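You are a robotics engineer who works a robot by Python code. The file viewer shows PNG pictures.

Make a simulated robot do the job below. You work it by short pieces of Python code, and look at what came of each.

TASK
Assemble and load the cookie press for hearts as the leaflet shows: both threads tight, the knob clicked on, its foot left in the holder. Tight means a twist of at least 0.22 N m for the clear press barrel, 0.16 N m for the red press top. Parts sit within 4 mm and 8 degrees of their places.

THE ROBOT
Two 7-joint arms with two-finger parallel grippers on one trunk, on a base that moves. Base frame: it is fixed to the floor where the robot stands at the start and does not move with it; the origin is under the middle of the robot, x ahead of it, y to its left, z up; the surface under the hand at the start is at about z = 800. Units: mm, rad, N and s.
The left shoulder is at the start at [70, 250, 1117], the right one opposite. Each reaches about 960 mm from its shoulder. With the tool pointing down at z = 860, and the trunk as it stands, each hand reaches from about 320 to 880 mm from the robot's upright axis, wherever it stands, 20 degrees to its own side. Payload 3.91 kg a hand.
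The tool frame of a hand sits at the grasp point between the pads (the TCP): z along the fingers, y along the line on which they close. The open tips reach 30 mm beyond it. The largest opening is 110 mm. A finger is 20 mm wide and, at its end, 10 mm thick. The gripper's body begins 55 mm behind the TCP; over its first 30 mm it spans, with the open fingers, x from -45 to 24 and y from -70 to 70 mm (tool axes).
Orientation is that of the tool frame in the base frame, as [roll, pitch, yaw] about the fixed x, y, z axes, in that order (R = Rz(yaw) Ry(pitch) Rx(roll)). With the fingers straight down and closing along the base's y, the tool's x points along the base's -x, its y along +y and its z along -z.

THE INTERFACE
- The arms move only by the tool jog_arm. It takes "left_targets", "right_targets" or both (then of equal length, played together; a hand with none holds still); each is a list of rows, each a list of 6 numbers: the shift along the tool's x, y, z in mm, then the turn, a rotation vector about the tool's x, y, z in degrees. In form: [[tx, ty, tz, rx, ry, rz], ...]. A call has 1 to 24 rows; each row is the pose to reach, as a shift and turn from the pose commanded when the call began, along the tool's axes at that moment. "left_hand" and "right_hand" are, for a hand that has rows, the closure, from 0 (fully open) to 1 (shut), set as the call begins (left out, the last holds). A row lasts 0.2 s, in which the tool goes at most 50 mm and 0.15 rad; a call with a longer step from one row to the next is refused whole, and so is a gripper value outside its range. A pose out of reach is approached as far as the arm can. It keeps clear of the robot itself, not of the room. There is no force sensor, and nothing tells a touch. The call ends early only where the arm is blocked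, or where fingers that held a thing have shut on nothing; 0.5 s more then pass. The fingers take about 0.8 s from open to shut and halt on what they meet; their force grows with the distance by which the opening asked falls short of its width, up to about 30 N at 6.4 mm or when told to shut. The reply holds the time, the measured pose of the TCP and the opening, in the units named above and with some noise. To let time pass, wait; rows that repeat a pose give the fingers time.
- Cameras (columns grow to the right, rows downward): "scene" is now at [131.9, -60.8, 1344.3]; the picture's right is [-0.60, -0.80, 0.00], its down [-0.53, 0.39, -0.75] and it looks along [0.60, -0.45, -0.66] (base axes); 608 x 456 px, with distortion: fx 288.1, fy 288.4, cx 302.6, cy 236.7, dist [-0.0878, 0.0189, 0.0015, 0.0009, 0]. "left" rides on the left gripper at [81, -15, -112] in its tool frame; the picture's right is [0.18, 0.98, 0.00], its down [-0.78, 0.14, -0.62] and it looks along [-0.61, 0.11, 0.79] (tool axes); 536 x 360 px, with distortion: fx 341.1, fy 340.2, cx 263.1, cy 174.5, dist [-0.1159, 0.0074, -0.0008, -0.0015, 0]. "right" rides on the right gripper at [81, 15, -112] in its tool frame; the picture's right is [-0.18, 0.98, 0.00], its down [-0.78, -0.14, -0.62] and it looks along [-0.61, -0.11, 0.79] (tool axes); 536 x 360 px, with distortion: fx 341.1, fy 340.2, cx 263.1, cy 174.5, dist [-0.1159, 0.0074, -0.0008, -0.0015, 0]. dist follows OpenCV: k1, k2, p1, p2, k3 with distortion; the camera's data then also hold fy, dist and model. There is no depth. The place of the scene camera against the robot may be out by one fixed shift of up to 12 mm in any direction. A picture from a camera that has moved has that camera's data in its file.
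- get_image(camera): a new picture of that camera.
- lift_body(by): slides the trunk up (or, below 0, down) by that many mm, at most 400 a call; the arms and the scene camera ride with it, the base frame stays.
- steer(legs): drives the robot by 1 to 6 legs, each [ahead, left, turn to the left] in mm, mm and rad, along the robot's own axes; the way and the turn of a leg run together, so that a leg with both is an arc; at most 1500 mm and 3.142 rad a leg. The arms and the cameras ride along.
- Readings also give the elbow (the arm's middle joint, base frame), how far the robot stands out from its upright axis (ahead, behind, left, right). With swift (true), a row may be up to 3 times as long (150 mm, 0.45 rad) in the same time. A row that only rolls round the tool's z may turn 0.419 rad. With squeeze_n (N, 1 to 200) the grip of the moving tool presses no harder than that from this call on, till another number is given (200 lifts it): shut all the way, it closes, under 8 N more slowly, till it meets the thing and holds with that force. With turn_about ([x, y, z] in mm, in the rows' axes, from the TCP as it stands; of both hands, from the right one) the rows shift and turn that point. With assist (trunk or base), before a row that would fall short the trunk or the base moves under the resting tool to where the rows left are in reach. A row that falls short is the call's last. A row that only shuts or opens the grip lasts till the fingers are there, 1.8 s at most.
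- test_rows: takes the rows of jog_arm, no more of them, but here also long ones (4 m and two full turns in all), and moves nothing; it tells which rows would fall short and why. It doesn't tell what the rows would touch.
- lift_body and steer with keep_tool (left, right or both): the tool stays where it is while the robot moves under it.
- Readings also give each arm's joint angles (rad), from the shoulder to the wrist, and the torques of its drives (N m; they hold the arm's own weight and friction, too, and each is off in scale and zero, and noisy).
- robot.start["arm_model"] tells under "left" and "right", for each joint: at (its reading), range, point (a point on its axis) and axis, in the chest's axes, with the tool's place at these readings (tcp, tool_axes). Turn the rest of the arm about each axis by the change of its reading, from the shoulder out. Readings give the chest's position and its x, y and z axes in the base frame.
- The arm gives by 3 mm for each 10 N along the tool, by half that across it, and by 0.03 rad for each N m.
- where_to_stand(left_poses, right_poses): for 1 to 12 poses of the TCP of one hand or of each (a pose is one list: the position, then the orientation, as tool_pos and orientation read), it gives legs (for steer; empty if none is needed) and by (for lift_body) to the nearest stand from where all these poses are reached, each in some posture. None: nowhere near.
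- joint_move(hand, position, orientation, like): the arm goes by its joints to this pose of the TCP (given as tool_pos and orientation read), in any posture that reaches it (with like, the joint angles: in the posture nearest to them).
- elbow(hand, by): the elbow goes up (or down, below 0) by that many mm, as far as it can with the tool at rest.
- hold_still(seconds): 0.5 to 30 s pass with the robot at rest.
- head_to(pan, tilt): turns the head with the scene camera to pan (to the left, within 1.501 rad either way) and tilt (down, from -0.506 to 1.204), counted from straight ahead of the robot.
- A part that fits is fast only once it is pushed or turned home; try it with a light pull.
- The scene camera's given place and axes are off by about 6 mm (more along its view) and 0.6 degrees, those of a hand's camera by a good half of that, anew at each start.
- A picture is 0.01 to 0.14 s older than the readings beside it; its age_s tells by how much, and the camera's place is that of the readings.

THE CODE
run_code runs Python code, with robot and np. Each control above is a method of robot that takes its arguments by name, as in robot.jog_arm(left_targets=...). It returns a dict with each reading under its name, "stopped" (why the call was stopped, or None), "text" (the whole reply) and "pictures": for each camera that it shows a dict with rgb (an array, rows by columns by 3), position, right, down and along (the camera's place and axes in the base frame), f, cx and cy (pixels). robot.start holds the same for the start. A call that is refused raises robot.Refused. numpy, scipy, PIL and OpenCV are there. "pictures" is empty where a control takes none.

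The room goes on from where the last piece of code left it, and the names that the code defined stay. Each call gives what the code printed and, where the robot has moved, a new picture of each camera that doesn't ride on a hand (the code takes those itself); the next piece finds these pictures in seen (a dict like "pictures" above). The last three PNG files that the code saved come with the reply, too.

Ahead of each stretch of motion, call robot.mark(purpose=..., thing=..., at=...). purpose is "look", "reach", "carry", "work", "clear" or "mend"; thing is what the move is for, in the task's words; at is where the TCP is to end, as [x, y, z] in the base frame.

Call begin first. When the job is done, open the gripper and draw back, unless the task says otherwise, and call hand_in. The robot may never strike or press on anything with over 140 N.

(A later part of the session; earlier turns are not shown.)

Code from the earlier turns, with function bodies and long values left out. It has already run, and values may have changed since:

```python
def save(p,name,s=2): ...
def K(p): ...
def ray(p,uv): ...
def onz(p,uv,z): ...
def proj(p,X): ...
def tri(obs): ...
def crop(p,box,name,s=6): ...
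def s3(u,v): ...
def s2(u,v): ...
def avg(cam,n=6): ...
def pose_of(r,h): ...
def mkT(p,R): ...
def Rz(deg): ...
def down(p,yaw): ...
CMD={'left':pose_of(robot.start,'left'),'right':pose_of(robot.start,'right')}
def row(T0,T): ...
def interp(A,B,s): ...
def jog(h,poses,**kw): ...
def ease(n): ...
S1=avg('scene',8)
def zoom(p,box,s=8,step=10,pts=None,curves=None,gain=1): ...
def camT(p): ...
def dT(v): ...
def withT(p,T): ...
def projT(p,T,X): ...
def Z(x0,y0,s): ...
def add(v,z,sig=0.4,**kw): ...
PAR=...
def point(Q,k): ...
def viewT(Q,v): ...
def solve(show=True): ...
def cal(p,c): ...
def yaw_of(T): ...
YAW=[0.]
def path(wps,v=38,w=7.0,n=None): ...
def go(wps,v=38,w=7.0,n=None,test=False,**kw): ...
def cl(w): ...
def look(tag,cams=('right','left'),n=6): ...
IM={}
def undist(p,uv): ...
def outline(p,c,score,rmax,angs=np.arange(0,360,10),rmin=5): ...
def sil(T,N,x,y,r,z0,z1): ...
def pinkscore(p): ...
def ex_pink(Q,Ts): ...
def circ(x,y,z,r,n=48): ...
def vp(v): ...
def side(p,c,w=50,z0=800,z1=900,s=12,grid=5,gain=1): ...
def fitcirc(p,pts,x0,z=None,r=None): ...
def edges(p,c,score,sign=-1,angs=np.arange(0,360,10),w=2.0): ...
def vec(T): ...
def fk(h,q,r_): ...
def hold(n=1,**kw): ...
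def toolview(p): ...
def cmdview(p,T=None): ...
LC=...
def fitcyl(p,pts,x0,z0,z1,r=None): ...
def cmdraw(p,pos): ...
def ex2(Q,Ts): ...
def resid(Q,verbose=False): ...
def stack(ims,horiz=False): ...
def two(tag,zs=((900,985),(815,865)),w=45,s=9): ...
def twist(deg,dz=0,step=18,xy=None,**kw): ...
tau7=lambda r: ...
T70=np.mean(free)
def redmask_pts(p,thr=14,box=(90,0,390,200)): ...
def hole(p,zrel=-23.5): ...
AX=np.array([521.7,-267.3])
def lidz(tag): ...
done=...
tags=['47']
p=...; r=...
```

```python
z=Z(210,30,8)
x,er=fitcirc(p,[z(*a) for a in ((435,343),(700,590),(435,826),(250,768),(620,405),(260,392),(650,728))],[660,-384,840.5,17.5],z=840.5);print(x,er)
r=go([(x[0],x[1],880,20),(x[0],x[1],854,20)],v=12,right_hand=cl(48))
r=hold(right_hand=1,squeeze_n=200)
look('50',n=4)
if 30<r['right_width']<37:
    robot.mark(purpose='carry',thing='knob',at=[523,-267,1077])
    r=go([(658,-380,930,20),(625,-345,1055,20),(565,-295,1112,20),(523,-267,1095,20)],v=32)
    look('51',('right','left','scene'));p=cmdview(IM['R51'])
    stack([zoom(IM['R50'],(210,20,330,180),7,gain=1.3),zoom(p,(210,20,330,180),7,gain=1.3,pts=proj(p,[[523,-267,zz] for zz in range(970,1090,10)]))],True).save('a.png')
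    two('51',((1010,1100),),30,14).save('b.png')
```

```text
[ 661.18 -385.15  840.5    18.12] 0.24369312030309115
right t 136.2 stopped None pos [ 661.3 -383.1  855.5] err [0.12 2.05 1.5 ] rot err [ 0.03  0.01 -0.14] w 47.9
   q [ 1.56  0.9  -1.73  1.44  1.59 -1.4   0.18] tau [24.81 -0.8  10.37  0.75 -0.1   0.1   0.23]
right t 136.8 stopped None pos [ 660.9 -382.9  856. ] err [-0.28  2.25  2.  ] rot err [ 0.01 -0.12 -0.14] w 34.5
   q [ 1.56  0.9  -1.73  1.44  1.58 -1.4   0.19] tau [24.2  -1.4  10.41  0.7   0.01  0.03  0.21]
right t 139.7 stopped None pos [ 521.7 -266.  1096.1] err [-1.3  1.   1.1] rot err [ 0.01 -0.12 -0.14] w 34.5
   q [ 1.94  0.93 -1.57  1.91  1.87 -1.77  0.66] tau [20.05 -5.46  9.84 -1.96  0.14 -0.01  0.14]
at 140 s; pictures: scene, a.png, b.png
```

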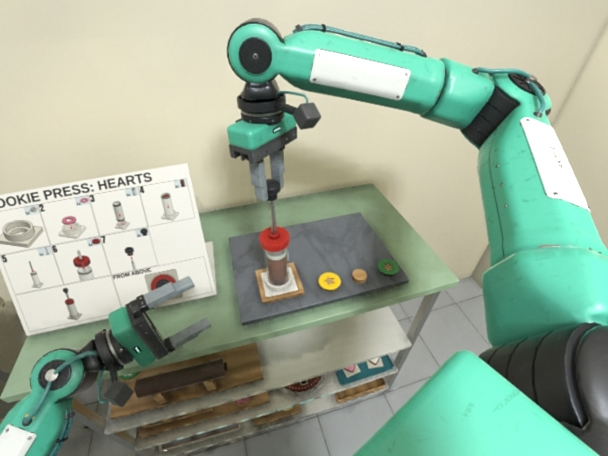

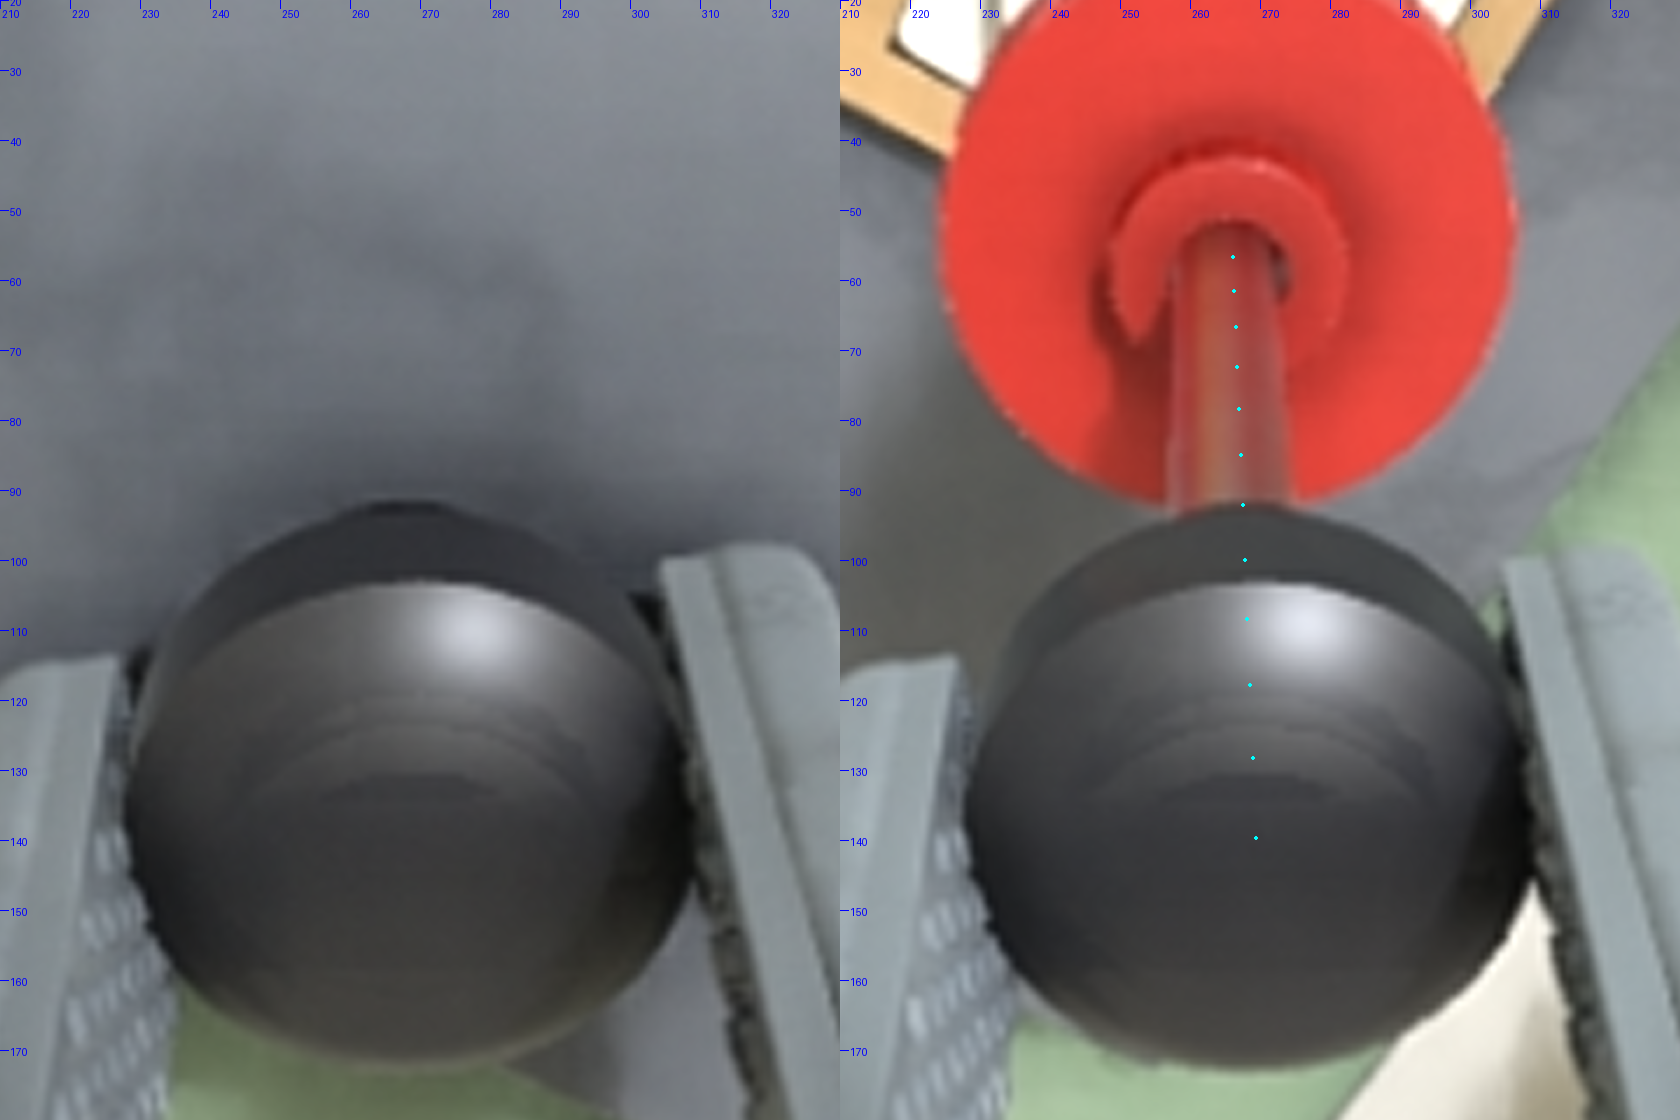

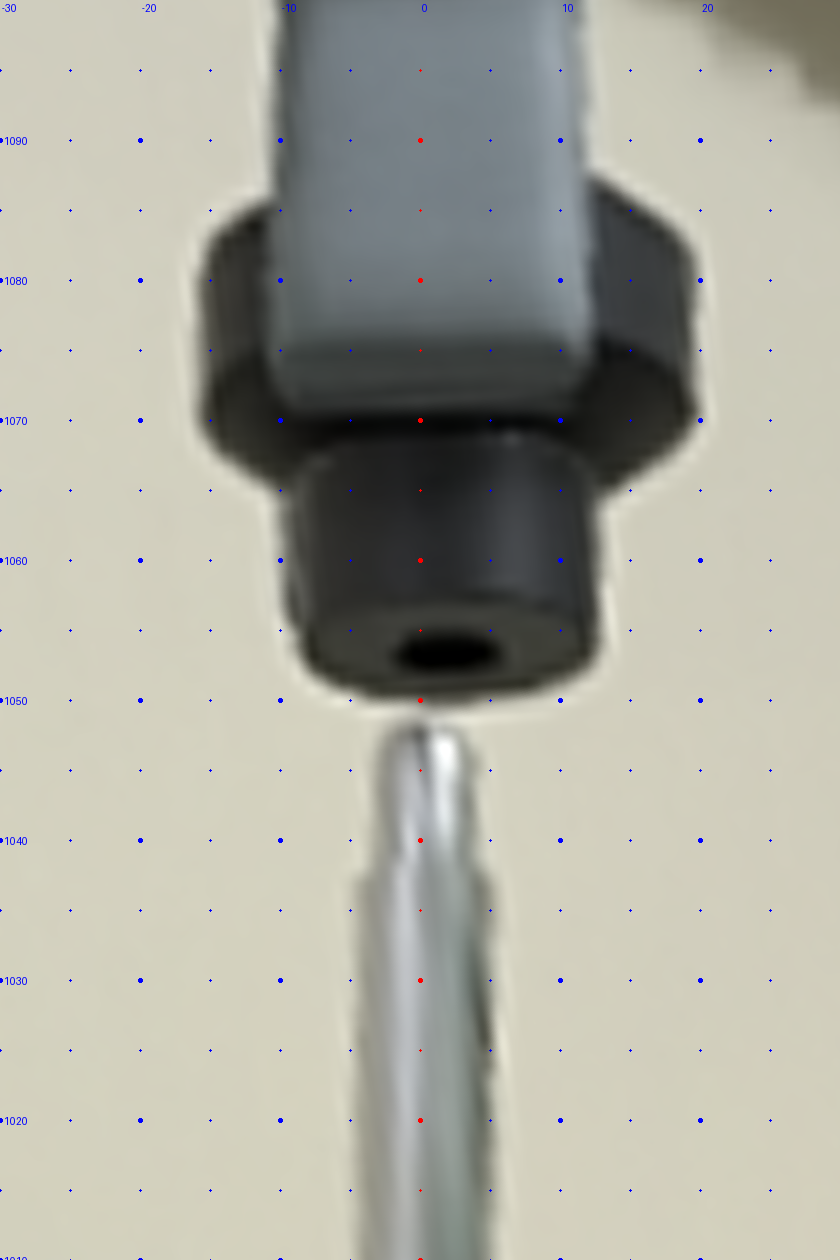

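```python
r=go([(524.5,-267,1091.5,20),(524.5,-267,1083,20)],v=4)
look('52')
stack([two('51',((1010,1100),),30,12),two('52',((1010,1100),),30,12)],True).save('b.png')
zoom(IM['R52'],(210,20,330,180),5,gain=1.3).save('a.png')
```

```text
right t 140.8 stopped None pos [ 524.1 -266.7 1084.9] err [-0.4  0.3  1.9] rot err [-0.1  -0.16 -0.14] w 34.5
   q [ 1.92  0.94 -1.58  1.91  1.85 -1.76  0.65] tau [20.72 -3.85  9.65 -1.89 -0.05  0.15  0.16]
at 141 s; pictures: scene, b.png, a.png
```

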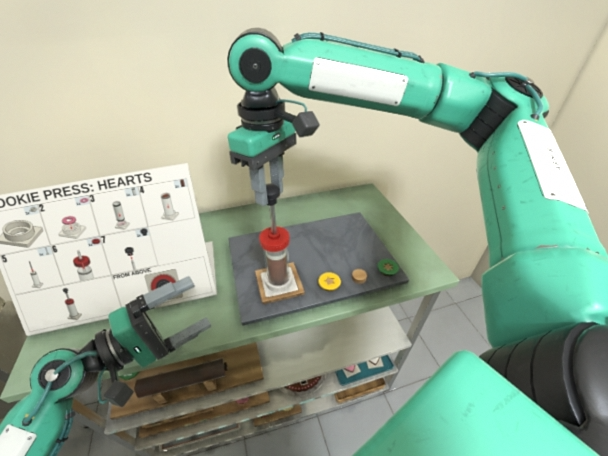

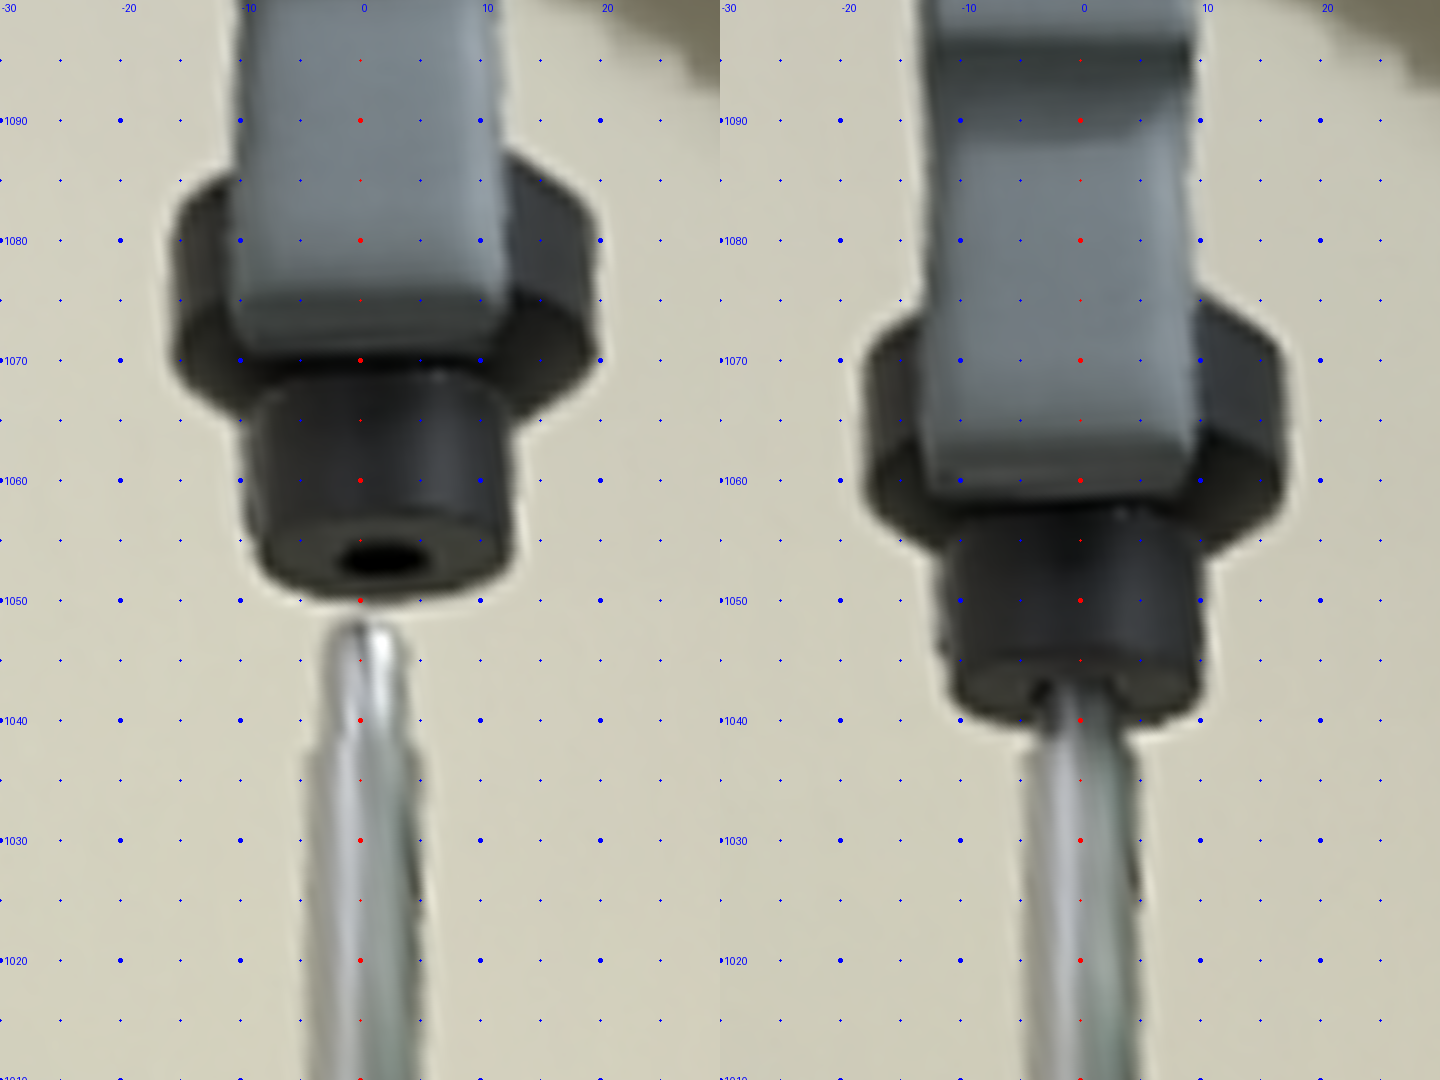

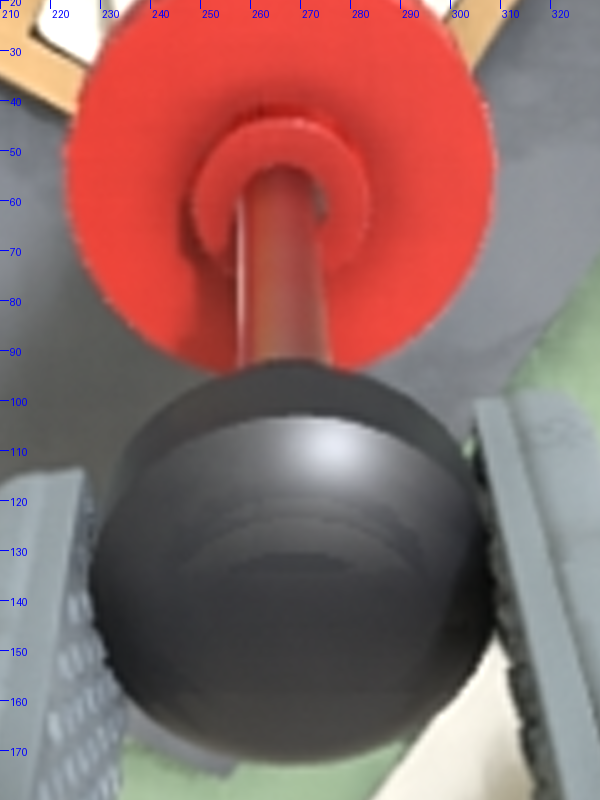

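```python
robot.mark(purpose='work',thing='knob',at=[524,-267.1,1071])
r=go([(524,-267.1,1080,20),(524,-267.1,1071,20)],v=3)
look('53')
stack([two(t,((1010,1085),(895,975)),32,9) for t in('52','53')],True).save('b.png')
zoom(IM['R53'],(210,20,330,180),5,gain=1.3).save('a.png')
```

```text
right t 141.9 stopped None pos [ 522.7 -266.3 1080.6] err [-1.3  0.8  9.6] rot err [-0.08 -0.39 -0.2 ] w 34.5
   q [ 1.92  0.94 -1.6   1.92  1.85 -1.74  0.65] tau [13.12 -5.31  4.16 -0.25 -0.01  0.13  0.11]
at 142 s; pictures: scene, b.png, a.png
```

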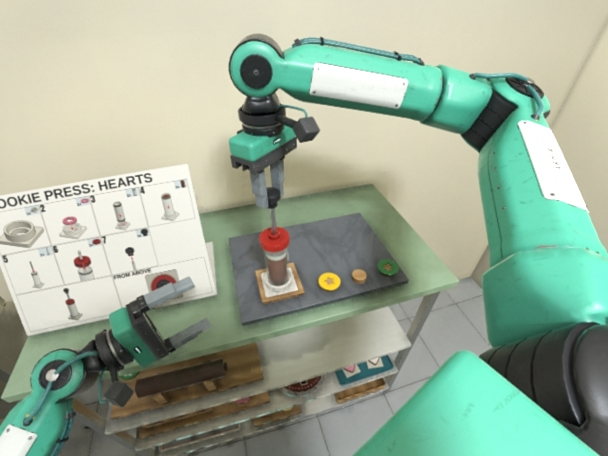

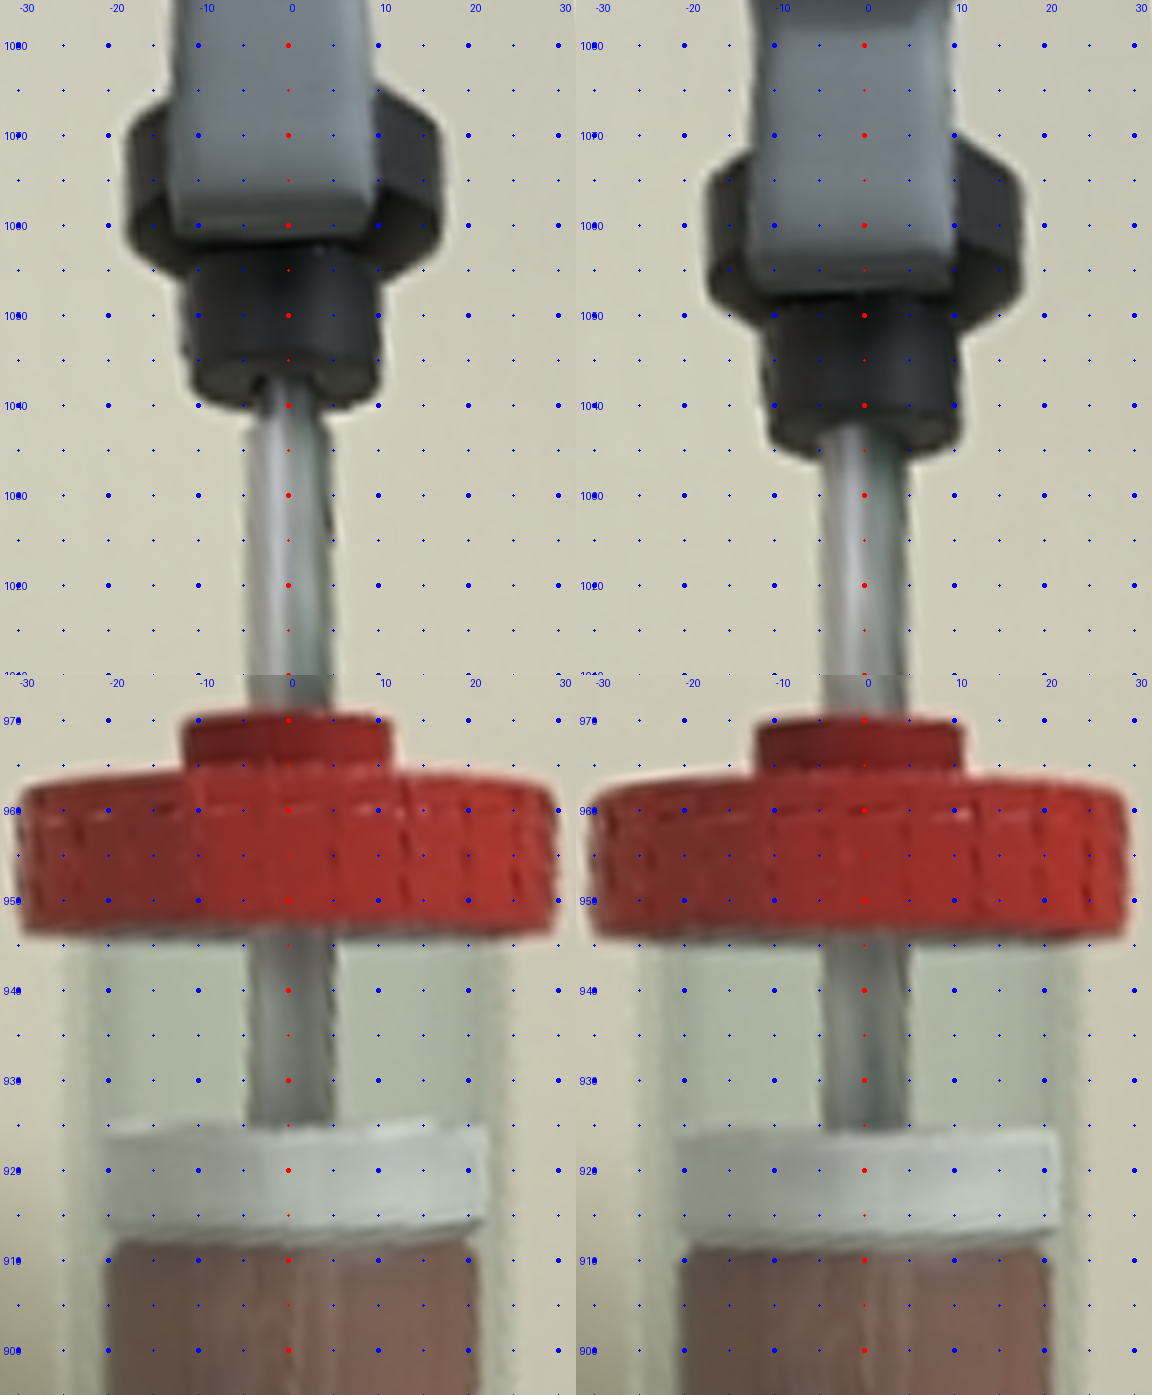

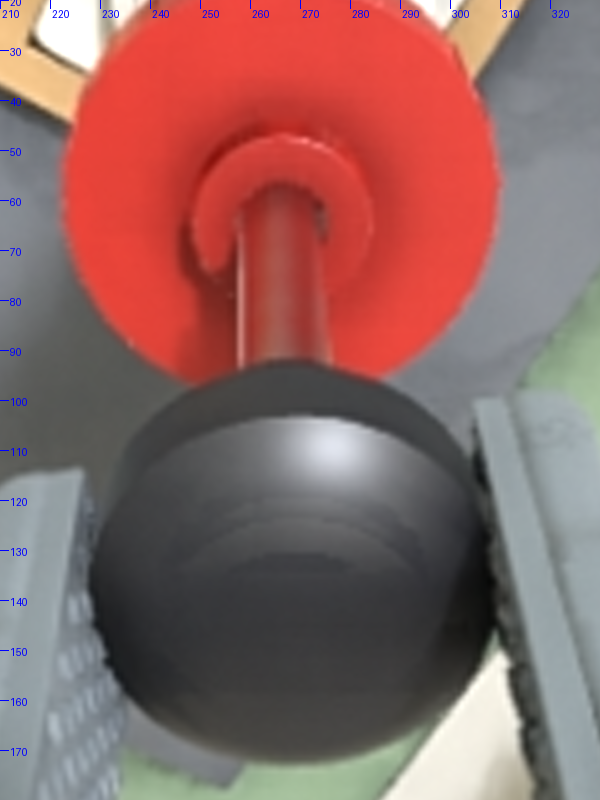

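```python
robot.mark(purpose='work',thing='knob',at=[523.8,-267.1,1085])
r=go([(523.8,-267.1,1085,20)],v=5)
look('54')
stack([two(t,((1010,1085),(895,975)),32,9) for t in('53','54')],True).save('b.png')
```

```text
right t 142.8 stopped None pos [ 522.7 -266.1 1086. ] err [-1.1  1.   1. ] rot err [ 0.06 -0.1  -0.14] w 34.5
   q [ 1.93  0.94 -1.59  1.91  1.86 -1.75  0.65] tau [21.07 -5.06  9.9  -1.73  0.   -0.05  0.15]
at 143 s; pictures: scene, b.png
```

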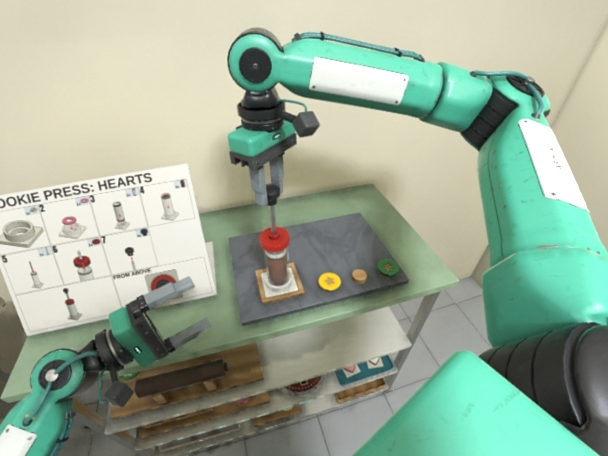

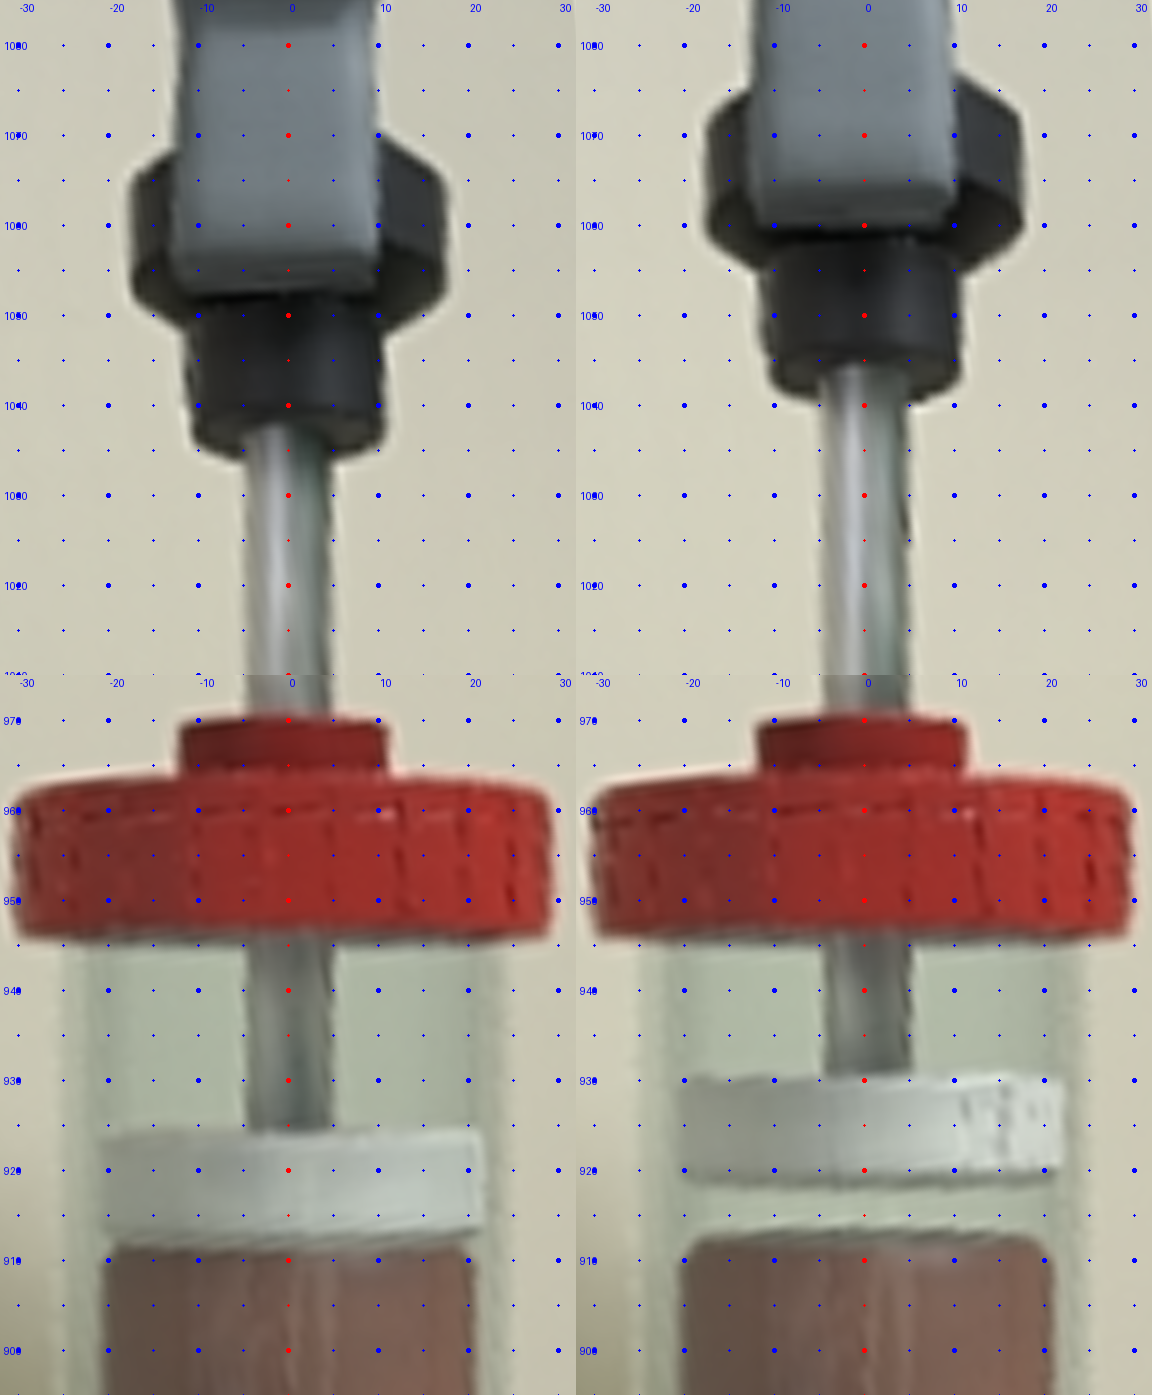

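```python
robot.mark(purpose='work',thing='knob',at=[523.8,-267.1,1078])
r=go([(523.8,-267.1,1078,20)],v=4)
robot.mark(purpose='clear',thing='cookie press',at=[430,-420,1120])
r=hold(right_hand=cl(70))
r=go([(520,-269,1112,20),(485,-320,1128,17),(430,-420,1120,10)],v=32,right_hand=0)
look('55',('left','scene'))
two('55',((795,1080),),70,5).save('b.png');lidz('49');lidz('55')
stack([zoom(S1,(220,170,420,330),4),zoom(IM['S55'],(220,170,420,330),4)],True).save('a.png')
```

```text
right t 143.6 stopped None pos [ 523.7 -265.3 1080.4] err [-0.1  1.8  2.4] rot err [-0.05 -0.14 -0.14] w 34.5
   q [ 1.92  0.94 -1.59  1.92  1.85 -1.74  0.66] tau [20.3  -4.42  9.22 -1.25  0.13 -0.05  0.17]
right t 144.2 stopped None pos [ 524.1 -266.5 1078.2] err [0.3 0.6 0.2] rot err [ 0.02  0.01 -0.14] w 69.5
   q [ 1.92  0.94 -1.59  1.92  1.85 -1.74  0.65] tau [20.94 -4.36  9.8  -0.94  0.05 -0.04  0.24]
right t 146.1 stopped None pos [ 429.1 -418.3 1122.4] err [-0.9  1.7  2.4] rot err [ 0.17 -0.09  0.29] w 109.5
   q [ 2.02  1.35 -1.51  2.04  1.9  -1.96  0.57] tau [13.13 -8.84  8.69 -1.52 -0.14 -0.08  0.22]
49 lid [945.75 946.1  945.35 945.45 963.   962.95] mean 951.43 cmd z 1120.0
55 lid [945.85 946.25 945.5  945.45 963.05 963.1 ] mean 951.53 cmd z 1120.0
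at 146 s; pictures: scene, b.png, a.png
```

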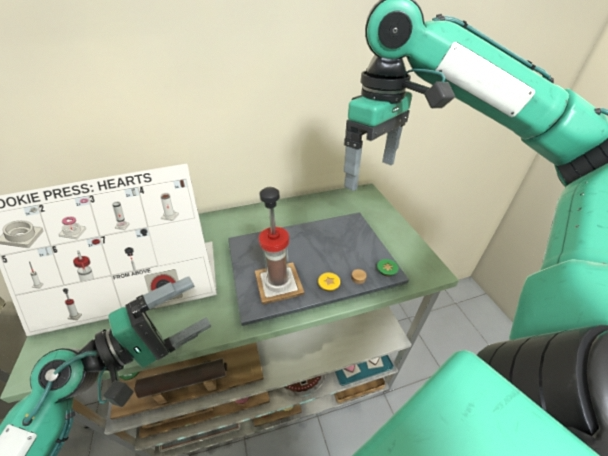

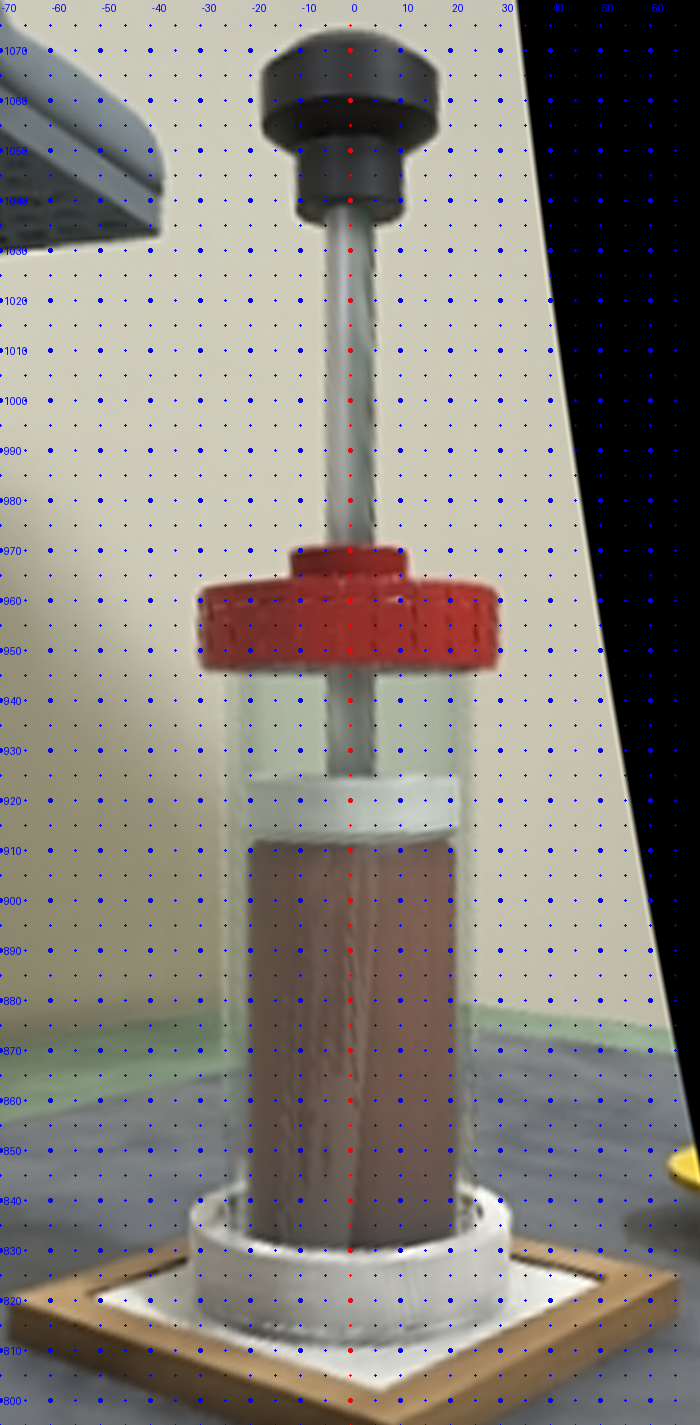

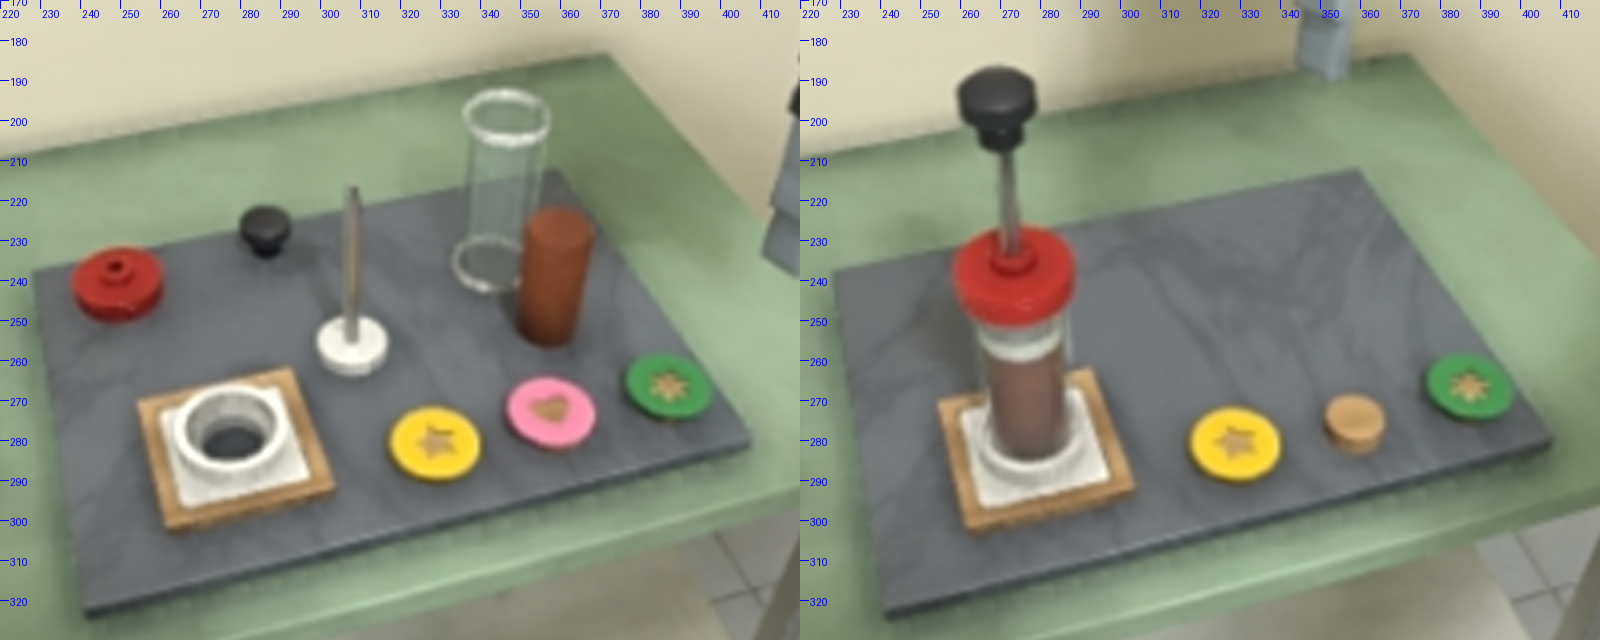

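Request:
hand_in()

```text
Handed in.
```

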